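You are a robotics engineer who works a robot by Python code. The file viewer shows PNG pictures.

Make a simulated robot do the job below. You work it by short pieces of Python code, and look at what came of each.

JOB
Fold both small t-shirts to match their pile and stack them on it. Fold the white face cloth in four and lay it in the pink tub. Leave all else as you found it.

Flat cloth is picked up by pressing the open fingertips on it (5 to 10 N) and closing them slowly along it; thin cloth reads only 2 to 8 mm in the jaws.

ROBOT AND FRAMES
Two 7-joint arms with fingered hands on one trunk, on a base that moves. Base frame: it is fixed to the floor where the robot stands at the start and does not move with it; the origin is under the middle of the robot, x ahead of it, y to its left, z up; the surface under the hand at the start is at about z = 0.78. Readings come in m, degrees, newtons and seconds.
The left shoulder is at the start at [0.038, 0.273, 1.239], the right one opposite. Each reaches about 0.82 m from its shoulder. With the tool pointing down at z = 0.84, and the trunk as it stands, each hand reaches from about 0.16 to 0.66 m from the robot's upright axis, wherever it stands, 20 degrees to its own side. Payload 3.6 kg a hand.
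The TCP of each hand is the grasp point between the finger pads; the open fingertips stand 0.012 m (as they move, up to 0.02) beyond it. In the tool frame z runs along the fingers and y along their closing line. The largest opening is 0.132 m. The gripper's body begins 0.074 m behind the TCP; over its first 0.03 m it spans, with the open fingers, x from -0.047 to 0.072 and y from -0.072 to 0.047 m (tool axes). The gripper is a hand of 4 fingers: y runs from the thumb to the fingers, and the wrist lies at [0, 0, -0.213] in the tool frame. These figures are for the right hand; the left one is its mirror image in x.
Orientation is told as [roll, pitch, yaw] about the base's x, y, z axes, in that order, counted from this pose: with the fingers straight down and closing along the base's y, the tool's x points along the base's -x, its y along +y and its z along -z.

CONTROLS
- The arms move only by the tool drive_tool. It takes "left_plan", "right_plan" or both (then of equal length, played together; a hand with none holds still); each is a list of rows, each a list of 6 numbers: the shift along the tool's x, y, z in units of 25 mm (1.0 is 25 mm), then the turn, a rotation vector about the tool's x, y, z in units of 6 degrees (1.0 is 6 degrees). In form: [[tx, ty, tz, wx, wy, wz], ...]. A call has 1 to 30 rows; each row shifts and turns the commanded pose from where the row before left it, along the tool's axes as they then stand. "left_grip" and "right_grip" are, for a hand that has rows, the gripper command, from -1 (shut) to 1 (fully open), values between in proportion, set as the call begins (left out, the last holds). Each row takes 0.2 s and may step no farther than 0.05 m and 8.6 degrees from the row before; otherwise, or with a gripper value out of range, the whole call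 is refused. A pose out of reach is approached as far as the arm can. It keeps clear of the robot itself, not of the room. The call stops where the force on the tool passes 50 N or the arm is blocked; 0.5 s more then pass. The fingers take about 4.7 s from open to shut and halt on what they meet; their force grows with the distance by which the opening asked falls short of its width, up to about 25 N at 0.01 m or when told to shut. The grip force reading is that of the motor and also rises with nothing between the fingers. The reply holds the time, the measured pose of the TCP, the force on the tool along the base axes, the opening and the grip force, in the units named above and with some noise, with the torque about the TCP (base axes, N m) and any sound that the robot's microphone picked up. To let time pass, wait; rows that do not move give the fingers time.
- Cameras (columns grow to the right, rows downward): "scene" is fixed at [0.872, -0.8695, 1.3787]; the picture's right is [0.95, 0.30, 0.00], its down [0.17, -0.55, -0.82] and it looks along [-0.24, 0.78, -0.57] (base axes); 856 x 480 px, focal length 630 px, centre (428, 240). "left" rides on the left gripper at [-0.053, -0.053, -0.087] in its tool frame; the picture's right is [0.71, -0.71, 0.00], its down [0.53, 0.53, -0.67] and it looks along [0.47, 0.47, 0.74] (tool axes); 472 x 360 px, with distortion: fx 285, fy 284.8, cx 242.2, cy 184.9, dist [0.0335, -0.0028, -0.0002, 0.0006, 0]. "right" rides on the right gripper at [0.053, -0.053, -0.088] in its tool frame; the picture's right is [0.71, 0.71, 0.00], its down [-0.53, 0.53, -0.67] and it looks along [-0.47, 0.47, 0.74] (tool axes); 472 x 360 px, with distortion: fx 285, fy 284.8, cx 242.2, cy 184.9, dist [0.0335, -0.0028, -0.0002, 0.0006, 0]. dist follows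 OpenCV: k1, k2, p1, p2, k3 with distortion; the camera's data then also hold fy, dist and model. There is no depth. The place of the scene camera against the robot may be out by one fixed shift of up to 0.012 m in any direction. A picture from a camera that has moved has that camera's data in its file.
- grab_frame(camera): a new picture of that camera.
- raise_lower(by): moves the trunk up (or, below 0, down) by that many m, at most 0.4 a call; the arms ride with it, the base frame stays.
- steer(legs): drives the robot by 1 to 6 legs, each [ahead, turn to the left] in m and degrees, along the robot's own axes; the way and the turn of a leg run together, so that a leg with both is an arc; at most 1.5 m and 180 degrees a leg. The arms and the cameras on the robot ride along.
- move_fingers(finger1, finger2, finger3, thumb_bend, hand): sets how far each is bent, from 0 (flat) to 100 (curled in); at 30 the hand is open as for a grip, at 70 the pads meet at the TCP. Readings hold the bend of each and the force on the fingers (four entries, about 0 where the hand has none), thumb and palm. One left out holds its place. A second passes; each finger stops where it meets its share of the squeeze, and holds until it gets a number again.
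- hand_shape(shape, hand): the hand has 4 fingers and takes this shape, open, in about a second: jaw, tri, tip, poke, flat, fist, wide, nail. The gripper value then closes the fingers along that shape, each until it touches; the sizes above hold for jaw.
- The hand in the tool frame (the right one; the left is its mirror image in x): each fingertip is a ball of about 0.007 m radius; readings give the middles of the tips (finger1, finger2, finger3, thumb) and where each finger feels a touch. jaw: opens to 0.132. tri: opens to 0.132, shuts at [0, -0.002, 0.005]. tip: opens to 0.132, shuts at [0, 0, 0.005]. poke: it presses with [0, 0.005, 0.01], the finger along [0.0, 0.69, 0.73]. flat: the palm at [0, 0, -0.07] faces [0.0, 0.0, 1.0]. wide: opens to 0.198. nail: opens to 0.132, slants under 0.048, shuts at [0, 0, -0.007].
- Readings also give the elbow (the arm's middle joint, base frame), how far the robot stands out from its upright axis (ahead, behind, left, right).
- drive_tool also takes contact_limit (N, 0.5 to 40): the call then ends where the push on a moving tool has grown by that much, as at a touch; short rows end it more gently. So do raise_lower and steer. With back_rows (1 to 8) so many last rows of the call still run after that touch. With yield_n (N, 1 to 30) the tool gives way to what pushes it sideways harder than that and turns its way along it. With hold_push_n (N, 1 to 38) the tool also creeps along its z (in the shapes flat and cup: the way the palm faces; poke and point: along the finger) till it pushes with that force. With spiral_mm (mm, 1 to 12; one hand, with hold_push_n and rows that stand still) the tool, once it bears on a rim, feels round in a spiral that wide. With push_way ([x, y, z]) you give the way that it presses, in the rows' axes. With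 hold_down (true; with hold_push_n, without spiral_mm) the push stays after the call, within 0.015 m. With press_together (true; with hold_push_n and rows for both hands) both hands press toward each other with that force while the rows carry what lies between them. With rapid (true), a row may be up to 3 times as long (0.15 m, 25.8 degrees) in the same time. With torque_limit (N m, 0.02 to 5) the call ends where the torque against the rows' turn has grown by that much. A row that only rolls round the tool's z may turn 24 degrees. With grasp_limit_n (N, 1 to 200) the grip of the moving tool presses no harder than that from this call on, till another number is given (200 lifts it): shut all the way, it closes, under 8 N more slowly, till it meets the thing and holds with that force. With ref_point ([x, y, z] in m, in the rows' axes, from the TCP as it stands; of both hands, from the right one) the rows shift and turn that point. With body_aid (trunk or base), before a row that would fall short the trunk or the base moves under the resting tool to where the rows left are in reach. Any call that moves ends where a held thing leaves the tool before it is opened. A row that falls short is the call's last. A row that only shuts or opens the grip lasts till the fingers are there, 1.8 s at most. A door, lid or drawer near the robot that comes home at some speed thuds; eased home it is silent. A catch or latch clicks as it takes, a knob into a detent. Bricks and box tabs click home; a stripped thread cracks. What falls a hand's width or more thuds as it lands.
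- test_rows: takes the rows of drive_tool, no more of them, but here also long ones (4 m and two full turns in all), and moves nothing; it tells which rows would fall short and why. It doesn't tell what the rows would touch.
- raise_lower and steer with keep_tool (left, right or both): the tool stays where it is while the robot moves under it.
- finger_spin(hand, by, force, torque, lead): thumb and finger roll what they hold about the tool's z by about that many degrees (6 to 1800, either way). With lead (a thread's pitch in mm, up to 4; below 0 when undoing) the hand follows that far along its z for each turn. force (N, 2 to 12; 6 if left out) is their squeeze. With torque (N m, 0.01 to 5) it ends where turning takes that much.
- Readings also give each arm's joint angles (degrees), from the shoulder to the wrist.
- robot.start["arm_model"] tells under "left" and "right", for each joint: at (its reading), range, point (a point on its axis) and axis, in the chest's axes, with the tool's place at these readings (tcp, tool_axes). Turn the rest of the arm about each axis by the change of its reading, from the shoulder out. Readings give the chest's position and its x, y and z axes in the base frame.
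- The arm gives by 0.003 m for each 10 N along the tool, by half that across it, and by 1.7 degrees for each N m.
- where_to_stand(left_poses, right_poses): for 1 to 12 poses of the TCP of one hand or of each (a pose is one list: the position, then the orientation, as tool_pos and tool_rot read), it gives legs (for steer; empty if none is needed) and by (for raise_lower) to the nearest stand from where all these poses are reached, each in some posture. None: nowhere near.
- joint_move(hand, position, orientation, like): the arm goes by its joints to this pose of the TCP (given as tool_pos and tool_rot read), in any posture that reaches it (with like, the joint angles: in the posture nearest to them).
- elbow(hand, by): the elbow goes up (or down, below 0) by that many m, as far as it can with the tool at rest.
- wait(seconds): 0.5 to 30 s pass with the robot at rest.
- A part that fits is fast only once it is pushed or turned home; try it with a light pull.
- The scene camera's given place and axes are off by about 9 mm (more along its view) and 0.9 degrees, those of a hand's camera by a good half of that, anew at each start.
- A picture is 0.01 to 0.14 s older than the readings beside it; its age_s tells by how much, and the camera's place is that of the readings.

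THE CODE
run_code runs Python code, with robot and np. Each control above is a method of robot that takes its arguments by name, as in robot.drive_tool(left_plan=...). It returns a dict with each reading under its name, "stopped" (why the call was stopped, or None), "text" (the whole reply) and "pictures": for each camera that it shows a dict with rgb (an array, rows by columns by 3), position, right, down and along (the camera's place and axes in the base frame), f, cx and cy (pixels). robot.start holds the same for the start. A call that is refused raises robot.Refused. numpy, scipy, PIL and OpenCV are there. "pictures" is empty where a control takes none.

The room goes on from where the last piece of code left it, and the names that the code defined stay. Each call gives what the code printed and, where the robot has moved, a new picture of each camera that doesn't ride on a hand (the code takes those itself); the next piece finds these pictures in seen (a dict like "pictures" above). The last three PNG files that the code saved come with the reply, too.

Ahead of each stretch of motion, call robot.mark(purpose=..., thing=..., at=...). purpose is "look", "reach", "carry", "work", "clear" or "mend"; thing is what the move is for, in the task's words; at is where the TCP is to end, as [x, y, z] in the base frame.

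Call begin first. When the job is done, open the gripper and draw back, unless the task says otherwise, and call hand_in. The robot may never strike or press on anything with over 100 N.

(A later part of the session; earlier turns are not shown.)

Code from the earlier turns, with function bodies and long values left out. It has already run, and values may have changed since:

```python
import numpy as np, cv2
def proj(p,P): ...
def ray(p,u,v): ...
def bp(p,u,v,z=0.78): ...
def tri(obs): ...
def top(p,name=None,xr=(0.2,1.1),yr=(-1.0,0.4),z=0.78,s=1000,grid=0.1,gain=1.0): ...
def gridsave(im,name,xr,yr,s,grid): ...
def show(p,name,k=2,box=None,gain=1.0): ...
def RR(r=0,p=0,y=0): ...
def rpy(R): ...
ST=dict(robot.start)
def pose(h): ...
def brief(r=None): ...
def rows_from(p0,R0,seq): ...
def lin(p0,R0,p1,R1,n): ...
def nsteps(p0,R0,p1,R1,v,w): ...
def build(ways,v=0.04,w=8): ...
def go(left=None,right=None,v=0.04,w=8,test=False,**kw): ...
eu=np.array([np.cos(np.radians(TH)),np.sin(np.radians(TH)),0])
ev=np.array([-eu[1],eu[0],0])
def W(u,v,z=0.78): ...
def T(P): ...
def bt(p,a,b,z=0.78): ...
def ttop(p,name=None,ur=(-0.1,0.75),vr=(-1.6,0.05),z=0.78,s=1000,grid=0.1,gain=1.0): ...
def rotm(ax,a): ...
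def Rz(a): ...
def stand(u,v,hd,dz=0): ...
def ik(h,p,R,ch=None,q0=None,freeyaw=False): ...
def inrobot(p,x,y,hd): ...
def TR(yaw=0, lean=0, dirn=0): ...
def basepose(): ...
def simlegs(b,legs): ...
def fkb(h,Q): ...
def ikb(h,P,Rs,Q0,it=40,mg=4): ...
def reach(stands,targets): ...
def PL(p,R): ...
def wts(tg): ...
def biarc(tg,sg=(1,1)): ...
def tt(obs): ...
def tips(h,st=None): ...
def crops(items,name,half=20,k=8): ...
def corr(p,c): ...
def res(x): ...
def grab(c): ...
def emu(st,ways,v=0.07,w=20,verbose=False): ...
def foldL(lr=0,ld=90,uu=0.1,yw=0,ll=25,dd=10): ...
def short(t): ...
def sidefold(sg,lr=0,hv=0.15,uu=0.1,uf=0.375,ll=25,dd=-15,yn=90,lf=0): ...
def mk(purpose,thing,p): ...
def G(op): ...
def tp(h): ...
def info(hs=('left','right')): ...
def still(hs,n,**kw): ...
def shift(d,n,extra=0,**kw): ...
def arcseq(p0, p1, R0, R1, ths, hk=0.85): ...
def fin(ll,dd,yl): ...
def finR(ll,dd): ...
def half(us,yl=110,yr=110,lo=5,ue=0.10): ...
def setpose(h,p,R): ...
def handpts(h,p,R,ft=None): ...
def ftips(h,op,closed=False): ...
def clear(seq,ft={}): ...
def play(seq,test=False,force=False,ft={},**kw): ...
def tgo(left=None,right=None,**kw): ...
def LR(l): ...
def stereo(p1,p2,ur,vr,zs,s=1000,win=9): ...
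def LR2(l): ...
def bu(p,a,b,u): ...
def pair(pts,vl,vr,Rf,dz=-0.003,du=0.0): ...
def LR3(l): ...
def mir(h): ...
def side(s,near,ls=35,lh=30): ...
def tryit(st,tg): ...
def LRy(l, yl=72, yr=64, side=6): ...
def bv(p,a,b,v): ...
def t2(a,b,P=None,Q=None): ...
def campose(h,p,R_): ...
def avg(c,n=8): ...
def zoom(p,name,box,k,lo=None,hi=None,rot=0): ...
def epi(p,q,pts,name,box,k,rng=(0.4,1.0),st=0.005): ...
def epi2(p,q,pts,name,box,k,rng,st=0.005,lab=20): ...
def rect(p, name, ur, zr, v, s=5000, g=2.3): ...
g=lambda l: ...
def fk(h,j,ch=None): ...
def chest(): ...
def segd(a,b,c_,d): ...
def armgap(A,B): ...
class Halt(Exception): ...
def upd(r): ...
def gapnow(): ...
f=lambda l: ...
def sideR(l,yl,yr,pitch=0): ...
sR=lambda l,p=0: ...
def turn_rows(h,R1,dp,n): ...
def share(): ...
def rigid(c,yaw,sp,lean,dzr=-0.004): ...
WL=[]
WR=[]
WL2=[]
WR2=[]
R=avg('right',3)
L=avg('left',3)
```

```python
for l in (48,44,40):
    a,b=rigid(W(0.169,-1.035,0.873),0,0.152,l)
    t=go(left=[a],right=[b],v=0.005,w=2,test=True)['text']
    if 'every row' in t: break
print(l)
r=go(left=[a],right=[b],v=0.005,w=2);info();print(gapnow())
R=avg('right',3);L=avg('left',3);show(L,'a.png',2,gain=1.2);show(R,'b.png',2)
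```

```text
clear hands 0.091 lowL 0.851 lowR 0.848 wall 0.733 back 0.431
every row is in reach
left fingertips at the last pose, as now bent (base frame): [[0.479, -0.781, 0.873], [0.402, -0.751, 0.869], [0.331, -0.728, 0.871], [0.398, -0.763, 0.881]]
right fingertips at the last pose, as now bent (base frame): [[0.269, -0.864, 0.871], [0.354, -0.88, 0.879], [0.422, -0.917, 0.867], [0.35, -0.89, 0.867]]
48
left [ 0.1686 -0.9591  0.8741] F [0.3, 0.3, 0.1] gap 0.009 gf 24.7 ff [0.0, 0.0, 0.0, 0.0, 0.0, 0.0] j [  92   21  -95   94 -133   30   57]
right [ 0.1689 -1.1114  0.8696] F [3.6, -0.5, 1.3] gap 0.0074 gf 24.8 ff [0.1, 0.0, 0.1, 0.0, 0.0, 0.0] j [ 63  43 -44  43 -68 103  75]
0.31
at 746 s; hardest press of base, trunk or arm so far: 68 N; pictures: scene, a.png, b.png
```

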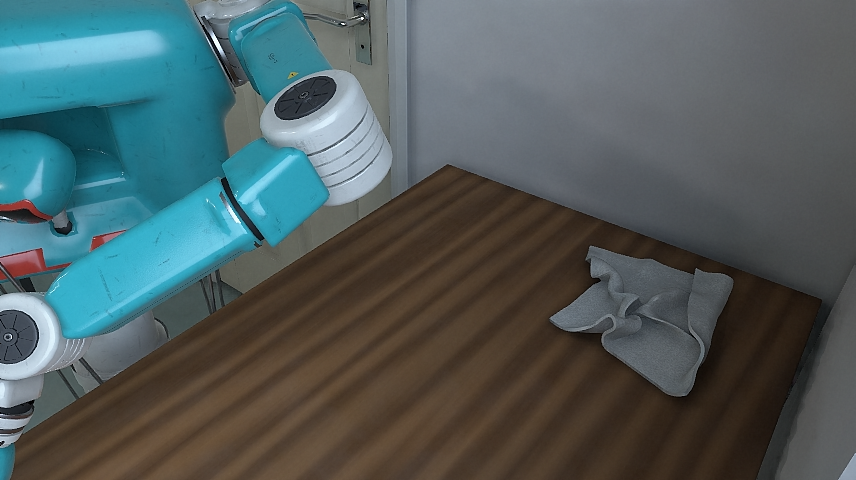

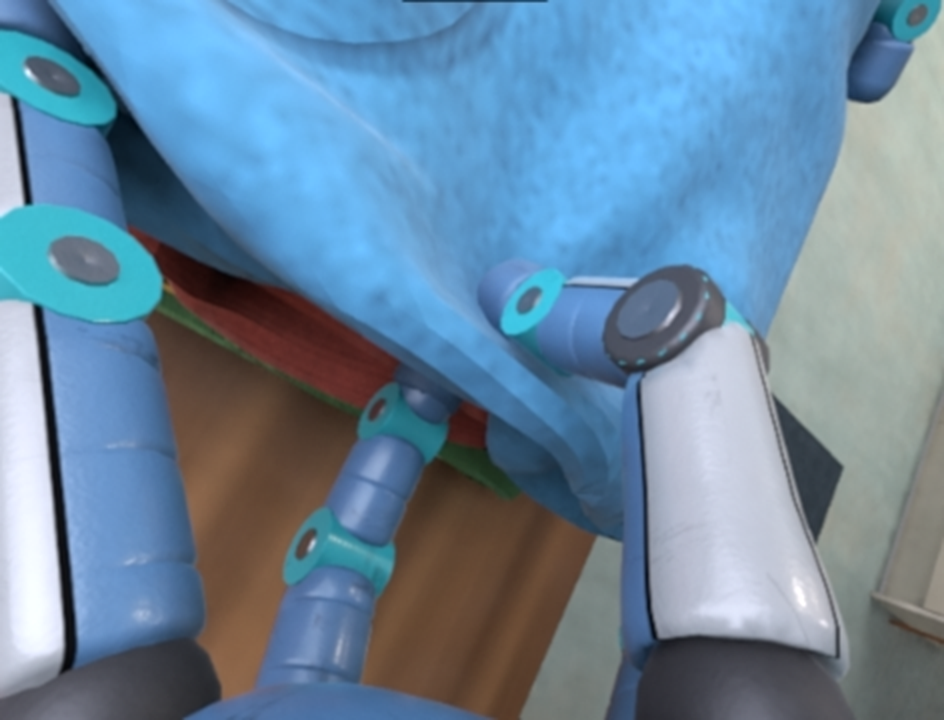

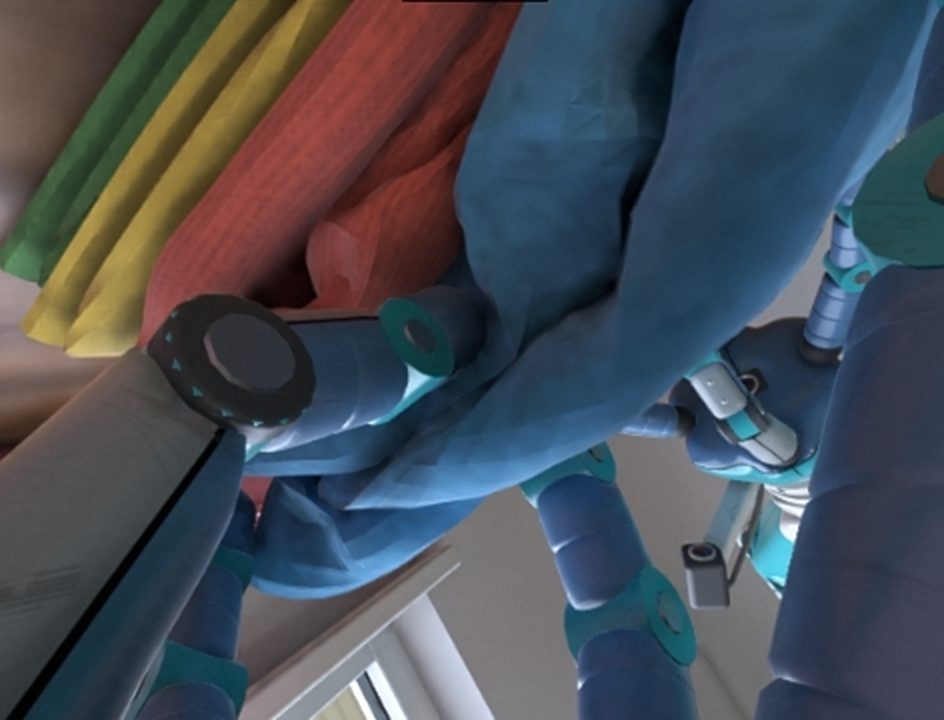

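```python
mk('clear','blue t-shirt',W(0.15,-0.90,0.98))
Lw=[(W(0.169,-0.925,0.880),sR(46)[0]),(W(0.169,-0.905,0.92),sR(40)[0]),(W(0.16,-0.91,1.0),sR(35)[0])]
Rw=[(W(0.169,-1.146,0.876),sR(42)[1]),(W(0.165,-1.16,0.92),sR(30)[1]),(W(0.13,-1.13,1.0),sR(5)[1])]
t=go(left=Lw,right=Rw,v=[0.008,0.02,0.03],w=6,test=True)['text']
if 'every row' in t:
    r=still(['left','right'],4,left_grip=G(0.035),right_grip=G(0.035));info()
    r=go(left=Lw[:1],right=Rw[:1],v=0.008,w=6);info()
    R=avg('right',3);L=avg('left',3);show(L,'a.png',2,gain=1.2);show(R,'b.png',2)
```

```text
clear hands 0.117 lowL 0.853 lowR 0.850 wall 0.700 back 0.431
every row is in reach
left fingertips at the last pose, as now bent (base frame): [[0.488, -0.731, 0.999], [0.411, -0.701, 0.996], [0.34, -0.678, 0.996], [0.406, -0.715, 1.004]]
right fingertips at the last pose, as now bent (base frame): [[0.227, -0.867, 1.001], [0.312, -0.881, 0.998], [0.378, -0.924, 0.996], [0.306, -0.896, 0.996]]
left [ 0.1685 -0.959   0.8738] F [0.2, 0.9, 0.3] gap 0.0352 gf 0.0 ff [0.0, 0.1, 0.0, 0.0, 0.0, 0.0] j [  92   21  -95   94 -133   30   57]
right [ 0.1688 -1.1116  0.8693] F [3.6, -0.6, 0.9] gap 0.0365 gf 0.1 ff [0.0, 0.0, 0.1, 0.0, 0.0, 0.1] j [ 63  43 -44  43 -68 103  75]
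left [ 0.1695 -0.9255  0.8797] F [0.2, 0.6, -0.3] gap 0.0352 gf 0.0 ff [0.0, 0.0, 0.1, 0.0, 0.0, 0.0] j [  93   27  -95  102 -133   33   58]
right [ 0.1686 -1.1465  0.8758] F [3.1, -0.7, 0.7] gap 0.0365 gf 0.0 ff [0.1, 0.1, 0.0, 0.0, 0.0, 0.0] j [ 67  44 -47  37 -72 104  71]
at 749 s; hardest press of base, trunk or arm so far: 68 N; pictures: scene, a.png, b.png
```

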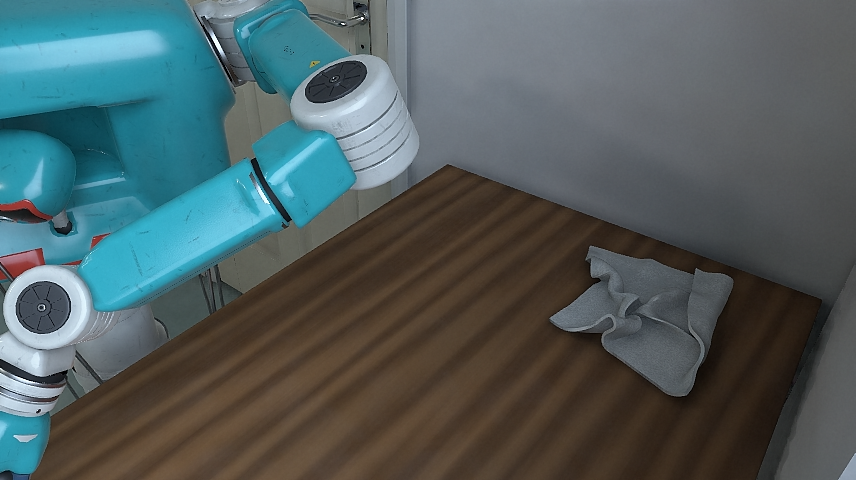

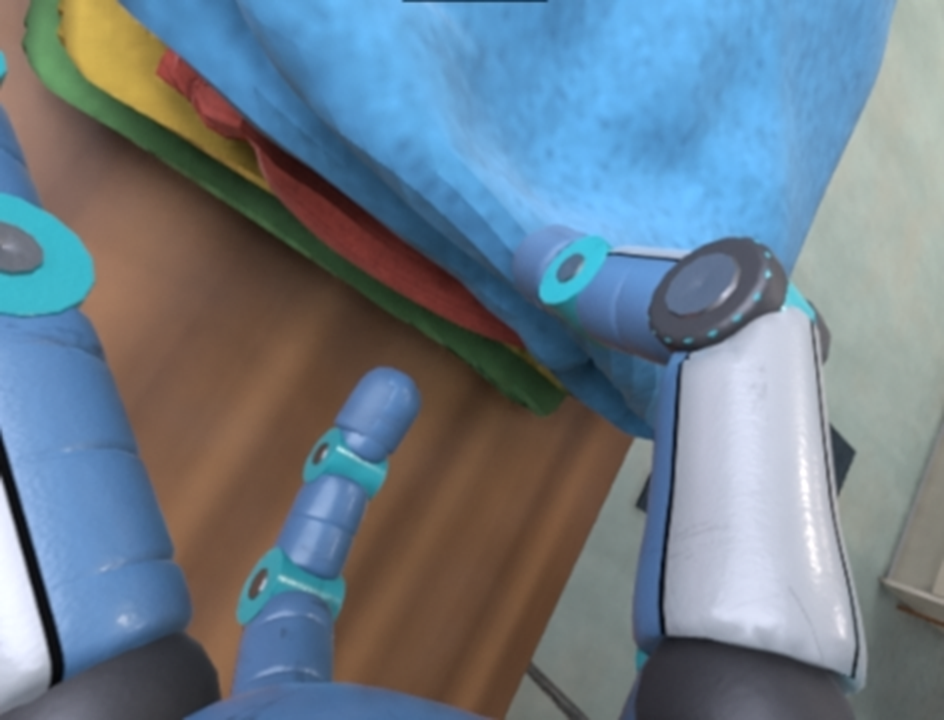

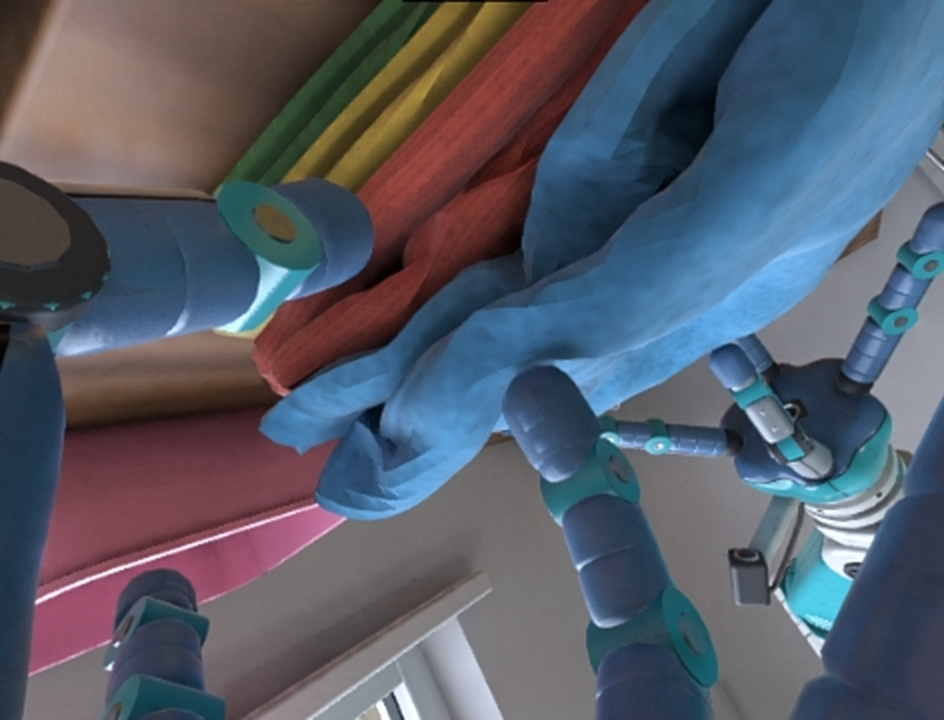

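```python
r=tgo(left=Lw[1:],right=Rw[1:],v=[0.025,0.03],w=6);info()
R=avg('right',4);L=avg('left',4);show(L,'a.png',2,gain=1.2);show(R,'b.png',2)
ttop(L,'c.png',ur=(-0.02,0.36),vr=(-1.22,-0.85),z=0.875,s=1800,grid=0.05)
```

```text
clear hands 0.135 lowL 0.856 lowR 0.853 wall 0.700 back 0.418
left [ 0.1591 -0.9096  0.9998] F [0.1, 0.5, 0.0] gap 0.0352 gf 0.0 ff [0.0, 0.0, 0.0, 0.0, 0.1, 0.0] j [114  31 -92 102 -90  41  37]
right [ 0.1295 -1.1284  1.0012] F [0.2, -0.2, -0.1] gap 0.0365 gf 0.2 ff [0.0, 0.1, 0.1, 0.0, 0.1, 0.0] j [ 77  64 -53  89 -84 103 106]
at 752 s; hardest press of base, trunk or arm so far: 68 N; pictures: scene, a.png, b.png, c.png
```

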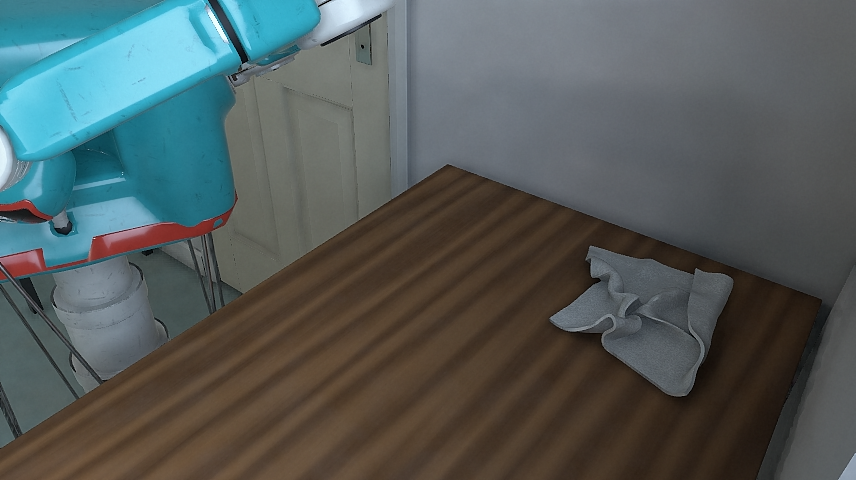

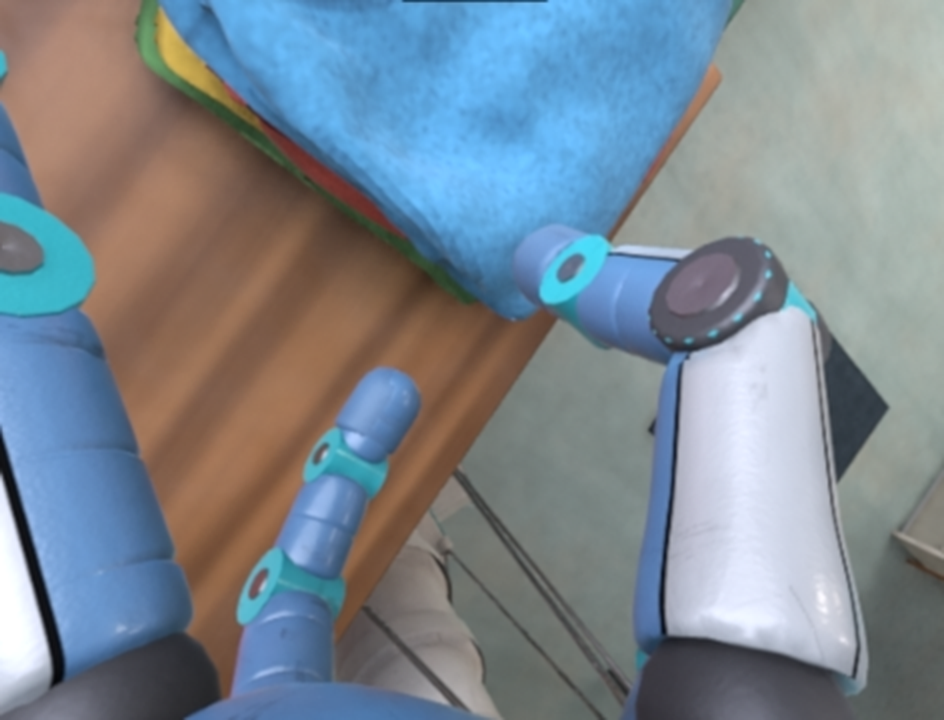

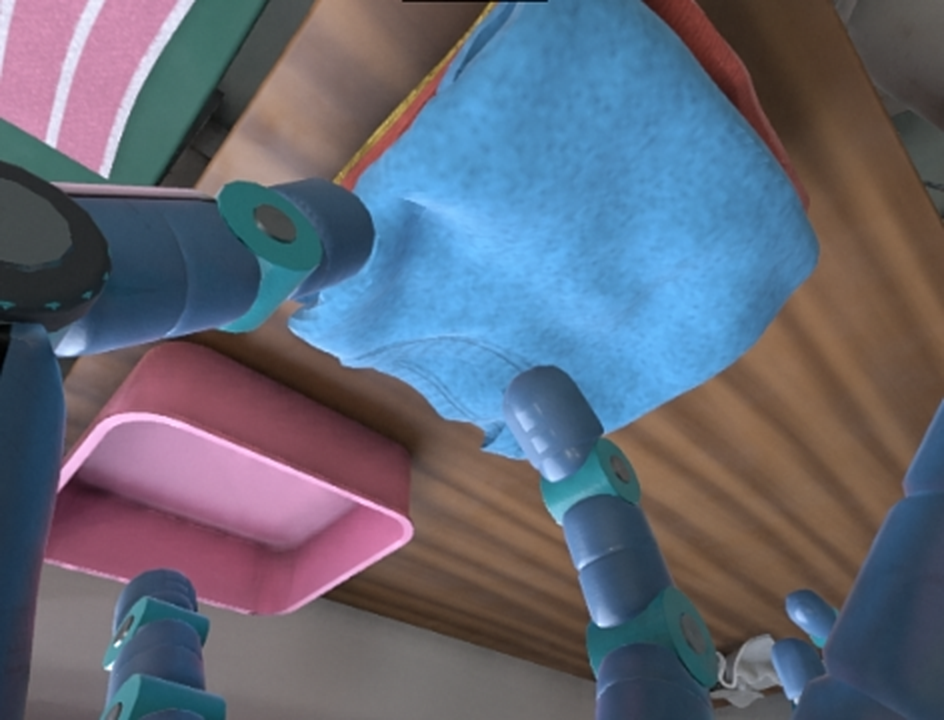

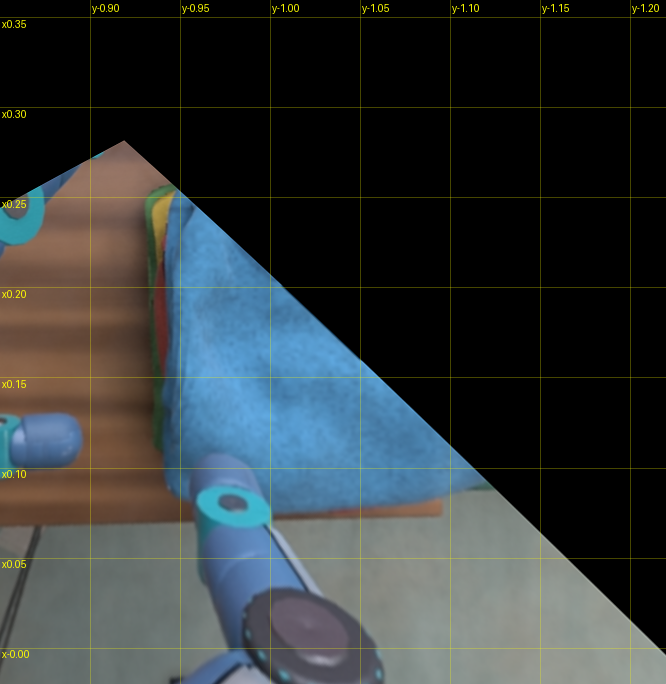

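```python
Rblue=R;Lblue=L
ttop(R,'a.png',ur=(-0.02,0.36),vr=(-1.22,-0.85),z=0.875,s=1800,grid=0.05)
S=avg('scene',10);zoom(S,'b.png',(530,225,760,410),4.5)
ttop(S,'c.png',ur=(0.28,0.66),vr=(-0.38,0.02),z=0.785,s=2200,grid=0.05,gain=1.5)
```

```text
at 752 s; hardest press of base, trunk or arm so far: 68 N; pictures: a.png, b.png, c.png
```

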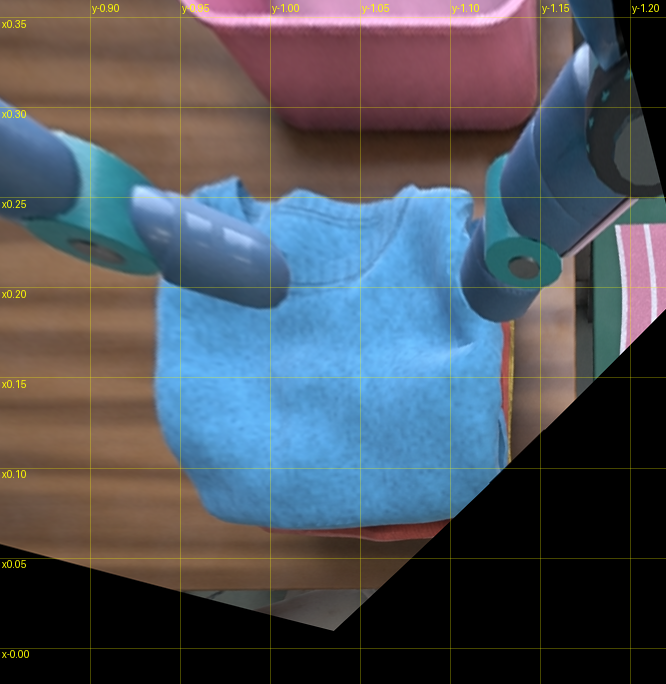

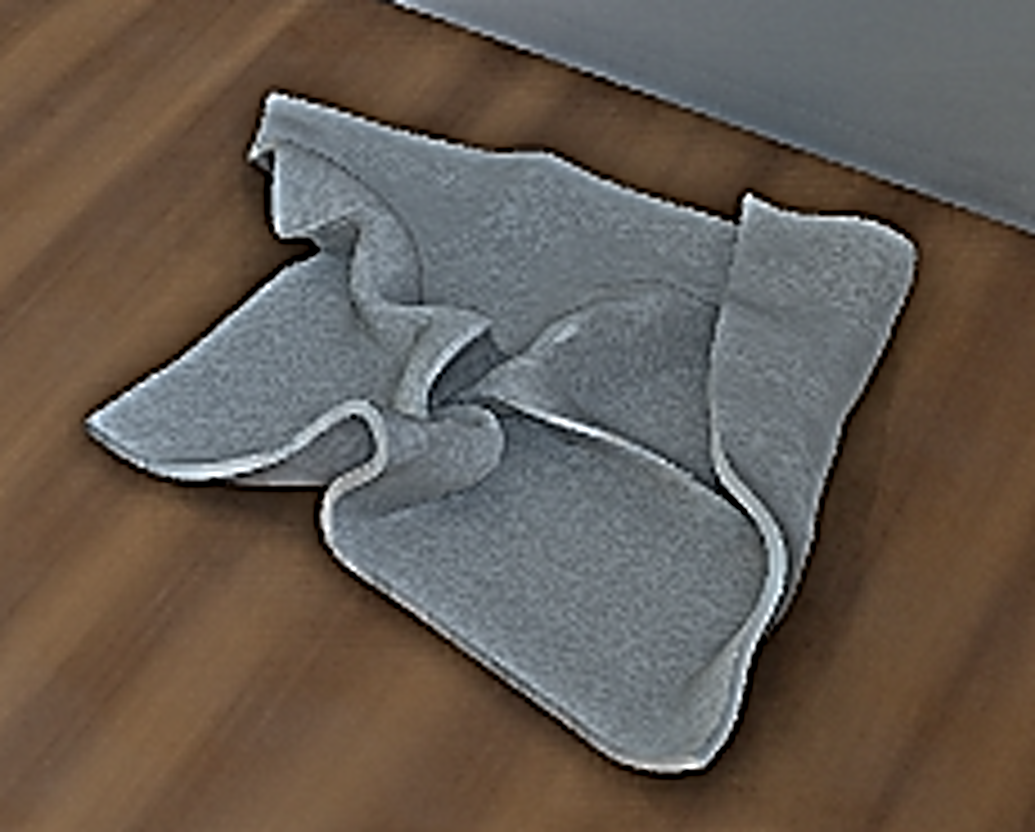

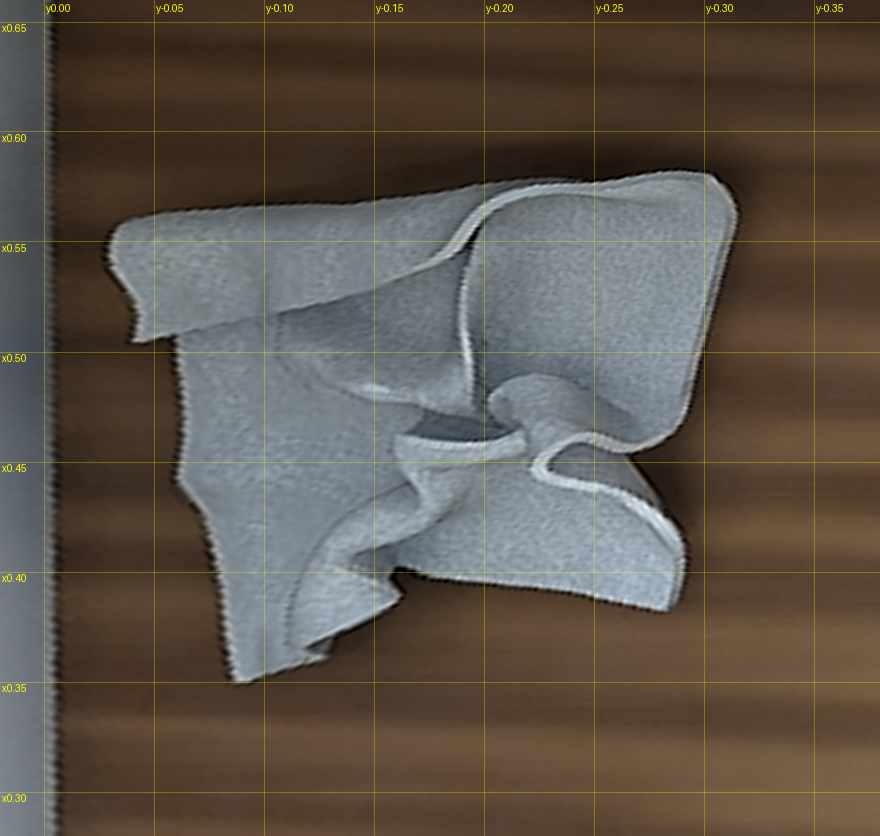

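```python
for nm,(a,b) in dict(C1=(530+86/4.5,225+427/4.5),C2=(530+270/4.5,225+93/4.5),C3=(530+748/4.5,225+195/4.5),C4=(530+705/4.5,225+768/4.5)).items():
    print(nm,bt(S,a,b,0.783),bt(S,a,b,0.80))
for hd in (-10,-5,0,5,10):
    st=(-0.183,-0.628-0.001*(hd+26.4),hd,-0.096)
    for yaw in (180,0):
        print(hd,yaw,tryit(st,[('left',W(0.40,-0.27,0.79),TR(yaw))]))
print({k:v for k,v in ST.items() if 'out' in k or 'elbow' in k})
```

```text
C1 [ 0.384  -0.2838  0.783 ] [ 0.3916 -0.3016  0.8   ]
C2 [ 0.3496 -0.0855  0.783 ] [ 0.3582 -0.109   0.8   ]
C3 [ 0.5056 -0.0392  0.783 ] [ 0.5097 -0.064   0.8   ]
C4 [ 0.5818 -0.301   0.783 ] [ 0.5837 -0.3183  0.8   ]
-10 180 (11 rows) every row is in reach
-10 0 (11 rows) every row is in reach
-5 180 (10 rows) every row is in reach
-5 0 (10 rows) every row is in reach
0 180 (10 rows) every row is in reach
0 0 (10 rows) every row is in reach
5 180 (10 rows) every row is in reach
5 0 (10 rows) every row is in reach
10 180 (10 rows) every row is in reach
10 0 (9 rows) every row is in reach
{'left_elbow': [0.629, -0.372, 1.2569], 'right_elbow': [0.0242, -0.8548, 1.144], 'stands out': [0.6, 0.26, 0.35, 0.56], "left joints allow a turn about the tool's z of": [210.0, -250.0], "right joints allow a turn about the tool's z of": [60.0, -270.0]}
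at 752 s; hardest press of base, trunk or arm so far: 68 N; pictures: scene
```

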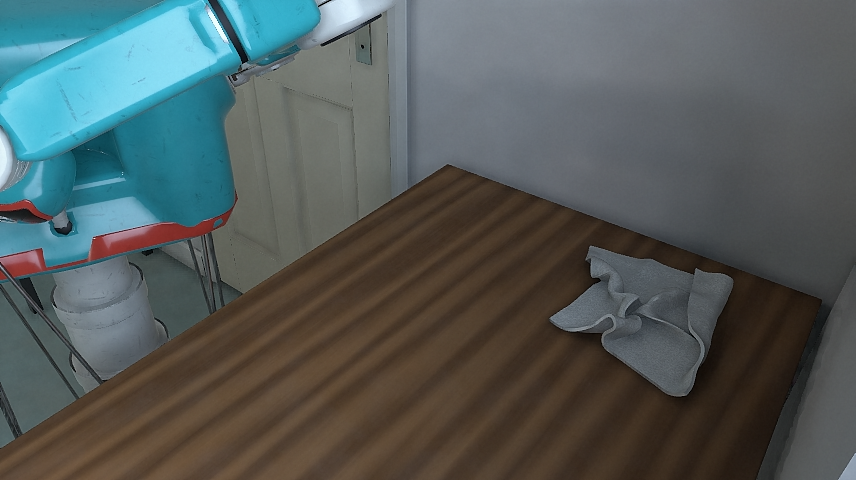

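```python
mk('reach','white face cloth',W(0.40,-0.27,0.79))
r=upd(robot.steer(legs=[[0,30]]));print(basepose());info();print(gapnow())
Lw=[(W(0.31,-0.50,0.96),TR(105,10,-60)),(W(0.39,-0.29,0.87),TR(180))]
print(go(left=Lw,v=0.04,w=8,test=True)['text'])
Rw=[(W(0.25,-0.88,0.97),TR(70)),(W(0.20,-0.82,0.93),TR(110))]
print(go(left=Lw,right=Rw,v=0.04,w=8,test=True)['text'])
```

```text
[-0.17693155 -0.65313684  3.5       ]
left [ 0.2559 -0.7279  1.0002] F [-0.3, 1.0, -0.2] gap 0.0352 gf 0.1 ff [0.1, 0.0, 0.0, 0.1, 0.0, 0.0] j [114  31 -92 102 -90  41  37]
right [ 0.3394 -0.9319  1.0018] F [0.2, 0.1, 0.0] gap 0.0365 gf 0.1 ff [0.0, 0.0, 0.0, 0.0, 0.0, 0.0] j [ 77  64 -53  89 -83 103 106]
0.29
clear hands 0.139 lowL 0.857 lowR 0.987 wall 0.208 back 0.196
every row is in reach
left fingertips at the last pose, as now bent (base frame): [[0.755, -0.168, 0.878], [0.835, -0.223, 0.865], [0.933, -0.234, 0.879], [0.851, -0.178, 0.865]]
every row is in reach
left fingertips at the last pose, as now bent (base frame): [[0.755, -0.168, 0.878], [0.835, -0.223, 0.865], [0.933, -0.234, 0.879], [0.851, -0.178, 0.865]]
clear hands 0.137 lowL 0.857 lowR 0.917 wall 0.208 back 0.196
every row is in reach
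left fingertips at the last pose, as now bent (base frame): [[0.755, -0.168, 0.878], [0.835, -0.223, 0.865], [0.933, -0.234, 0.879], [0.851, -0.178, 0.865]]
right fingertips at the last pose, as now bent (base frame): [[0.48, -0.728, 0.939], [0.455, -0.632, 0.924], [0.481, -0.535, 0.939], [0.505, -0.632, 0.924]]
every row is in reach
left fingertips at the last pose, as now bent (base frame): [[0.755, -0.168, 0.878], [0.835, -0.223, 0.865], [0.933, -0.234, 0.879], [0.851, -0.178, 0.865]]
right fingertips at the last pose, as now bent (base frame): [[0.48, -0.728, 0.939], [0.455, -0.632, 0.924], [0.481, -0.535, 0.939], [0.505, -0.632, 0.924]]
at 754 s; hardest press of base, trunk or arm so far: 68 N; pictures: scene
```

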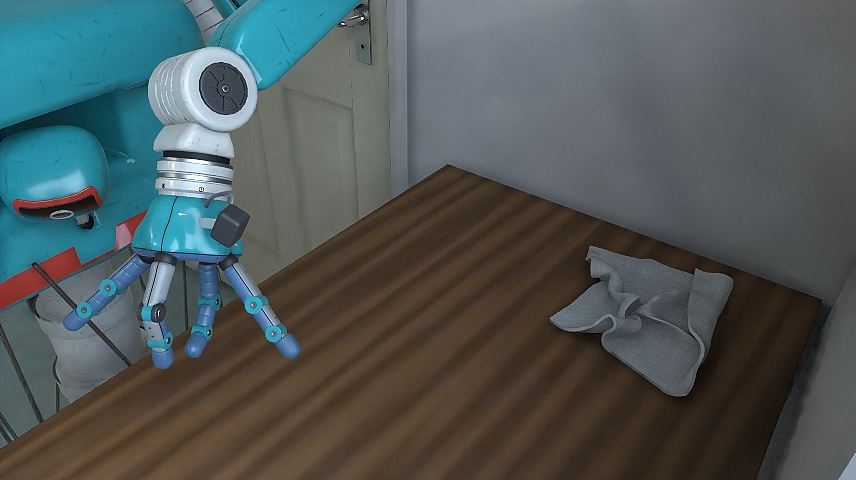

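```python
r=go(left=Lw,v=0.04,w=8,left_grip=G(0.034));info();print(gapnow(),T(ST['left_elbow']))
L=avg('left',4);S=avg('scene',6);show(L,'a.png',2,gain=1.3);zoom(S,'b.png',(480,180,760,410),3.5)
ttop(L,'c.png',ur=(0.30,0.66),vr=(-0.42,-0.08),z=0.783,s=2200,grid=0.05,gain=1.3)
```

```text
left [ 0.3901 -0.2898  0.8694] F [0.2, 0.7, -0.3] gap 0.0346 gf 0.2 ff [0.0, 0.0, 0.1, 0.1, 0.0, 0.0] j [  97   49 -114   62  -59   66  109]
right [ 0.34   -0.932   1.0011] F [0.3, -0.2, 0.1] gap 0.0365 gf 0.0 ff [0.0, 0.1, 0.0, 0.0, 0.0, 0.0] j [ 77  64 -53  89 -83 103 106]
0.554 [ 0.1262656  -0.22734603  1.1872    ]
at 759 s; hardest press of base, trunk or arm so far: 68 N; pictures: scene, a.png, b.png, c.png
```

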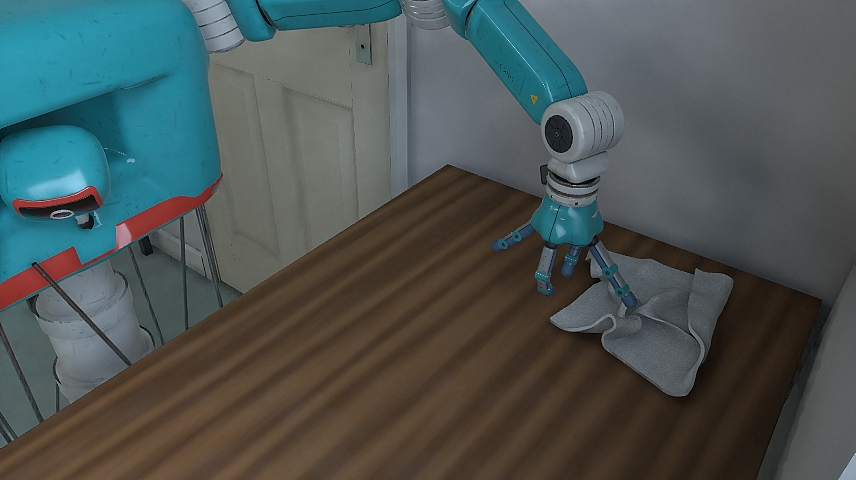

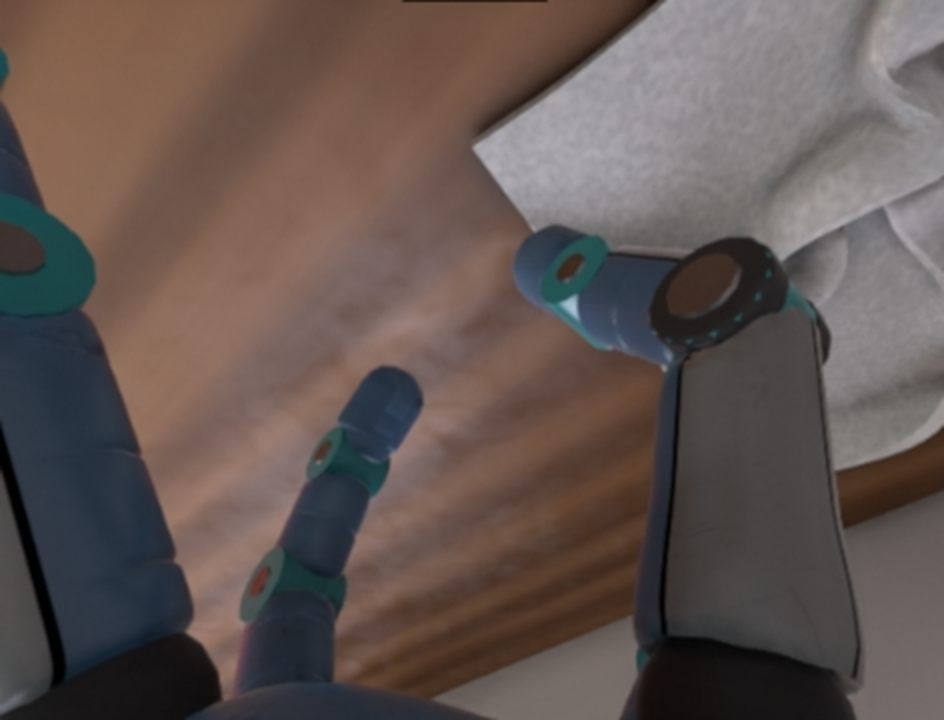

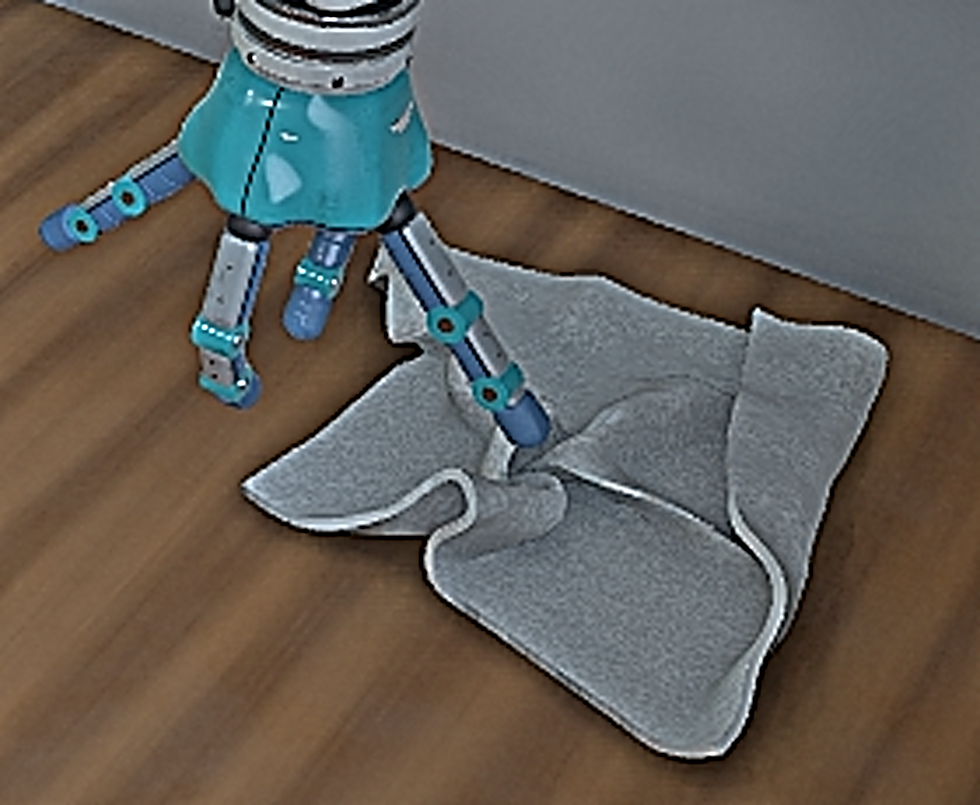

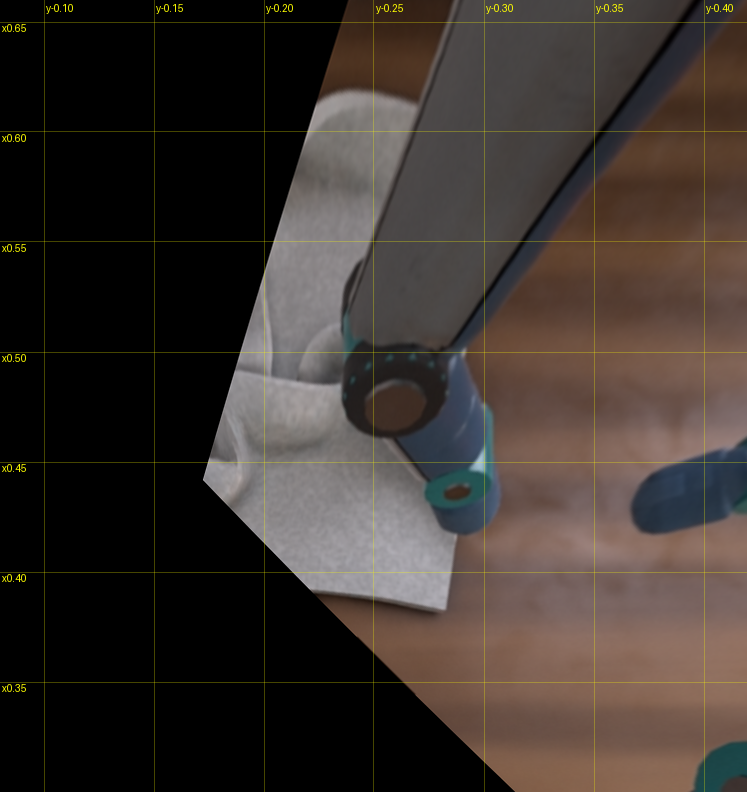

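```python
inw=np.cos(np.radians(82))*eu+np.sin(np.radians(82))*ev
r=tgo(left=[(W(0.404,-0.258,0.825),TR(173)),(W(0.404,-0.2565,0.802),TR(172))],v=[0.02,0.012])
r=still(['left'],7,hold_push_n=6);info(['left'])
L=avg('left',2);show(L,'a.png',2,gain=1.3)
r=shift({'left':0.011*inw},5,extra=3,hold_push_n=6,left_grip=-1);info(['left'])
L=avg('left',2);S=avg('scene',4);show(L,'b.png',2,gain=1.3);zoom(S,'c.png',(480,180,760,410),3.5)
```

```text
clear hands 0.527 lowL 0.789 lowR 0.987 wall 0.166 back 0.183
left [ 0.4052 -0.2565  0.7963] F [0.1, 0.8, 5.4] gap 0.0349 gf 0.1 ff [0.0, 0.1, 0.1, 0.1, 0.0, 0.0] j [  86   44 -111   47  -59   64   91]
left [ 0.4068 -0.2456  0.7962] F [1.0, 1.4, 4.5] gap 0.0016 gf 25.0 ff [0.0, 0.1, 0.0, 0.1, 0.1, 0.1] j [  85   43 -110   44  -59   65   89]
at 764 s; hardest press of base, trunk or arm so far: 68 N; pictures: scene, a.png, b.png, c.png
```

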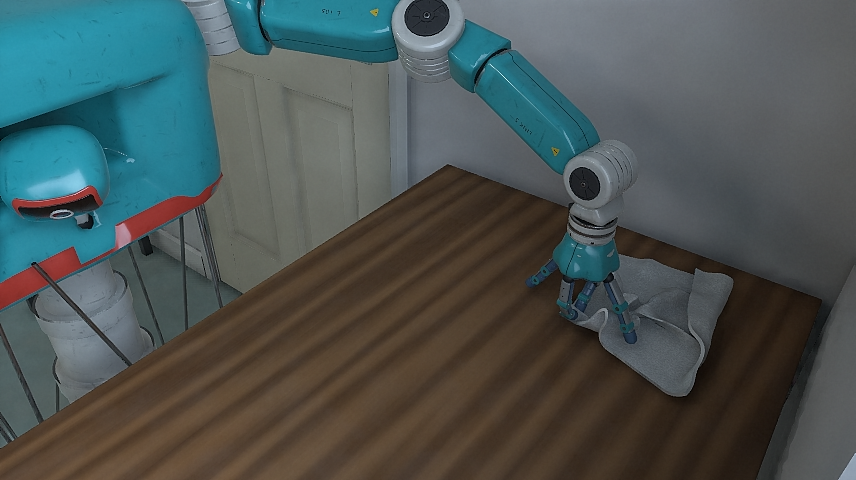

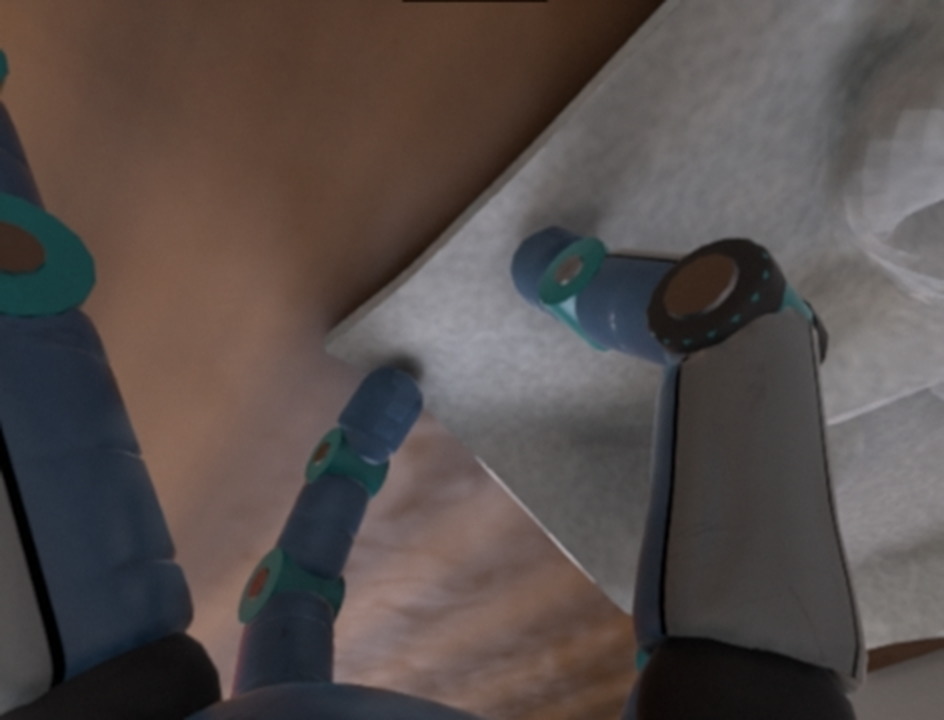

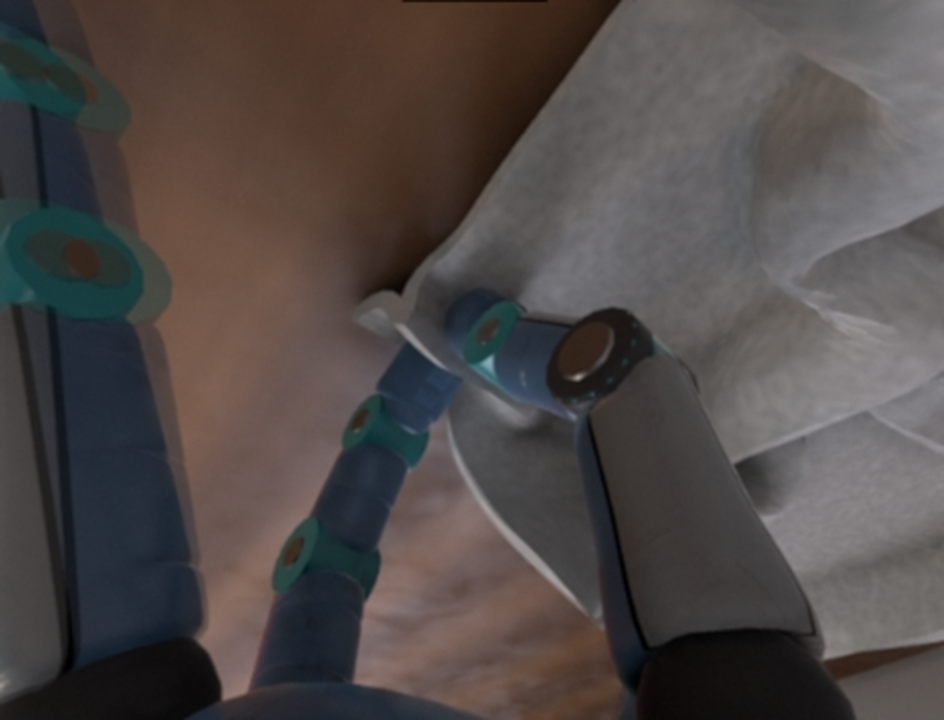

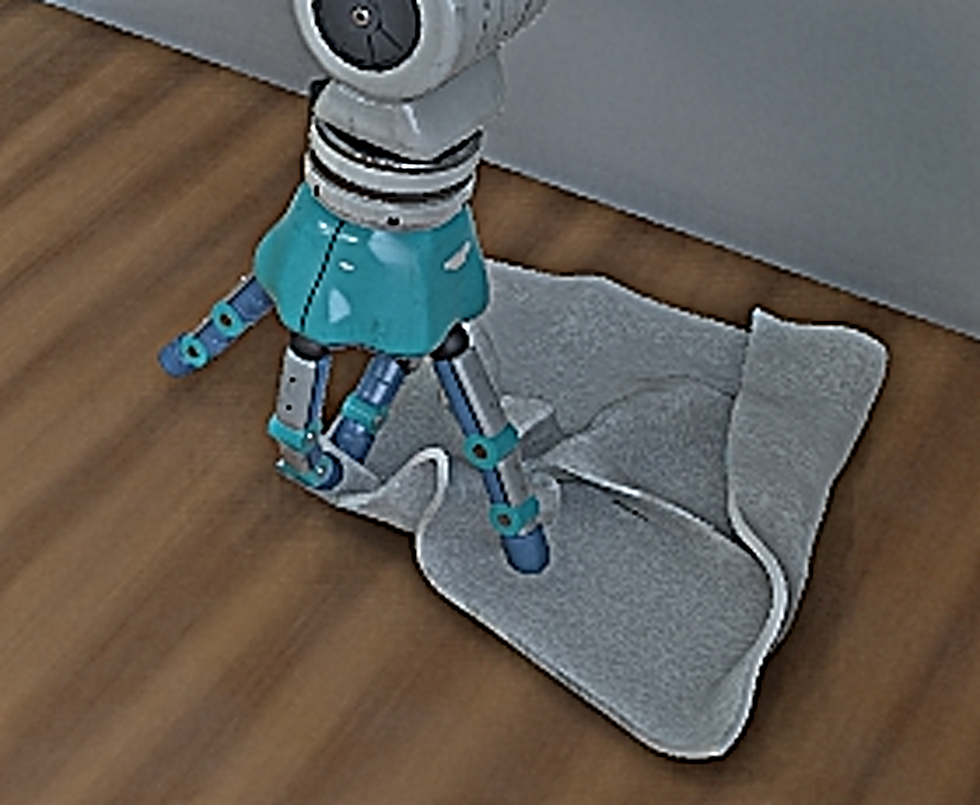

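```python
mk('work','white face cloth',W(0.33,-0.55,0.84))
r=tgo(left=[(W(0.40,-0.255,0.825),TR(172))],v=0.012)
r=tgo(left=[(W(0.37,-0.33,0.84),TR(172)),(W(0.345,-0.56,0.84),TR(165))],right=[(W(0.32,-0.91,0.985),TR(60)),(W(0.27,-0.85,0.94),TR(120))],v=0.025,right_grip=G(0.034));info();print(gapnow())
L=avg('left',2);S=avg('scene',6);show(L,'b.png',2,gain=1.3);zoom(S,'c.png',(330,230,680,470),3)
ttop(S,'a.png',ur=(0.15,0.66),vr=(-0.70,-0.15),z=0.785,s=1700,grid=0.05,gain=1.5)
```

```text
clear hands 0.555 lowL 0.787 lowR 0.987 wall 0.156 back 0.186
clear hands 0.180 lowL 0.811 lowR 0.927 wall 0.172 back 0.211
left [ 0.3444 -0.5601  0.8414] F [-0.2, 0.7, -0.2] gap 0.0013 gf 25.1 ff [0.1, 0.0, 0.1, 0.0, 0.1, 0.1] j [ 102   23 -109   69  -64   62  128]
right [ 0.2706 -0.85    0.9397] F [0.0, -0.2, 0.2] gap 0.0326 gf 0.1 ff [0.1, 0.0, 0.0, 0.0, 0.1, 0.0] j [ 72  58 -56 110 -90  99  40]
0.3
at 769 s; hardest press of base, trunk or arm so far: 68 N; pictures: scene, b.png, c.png, a.png
```

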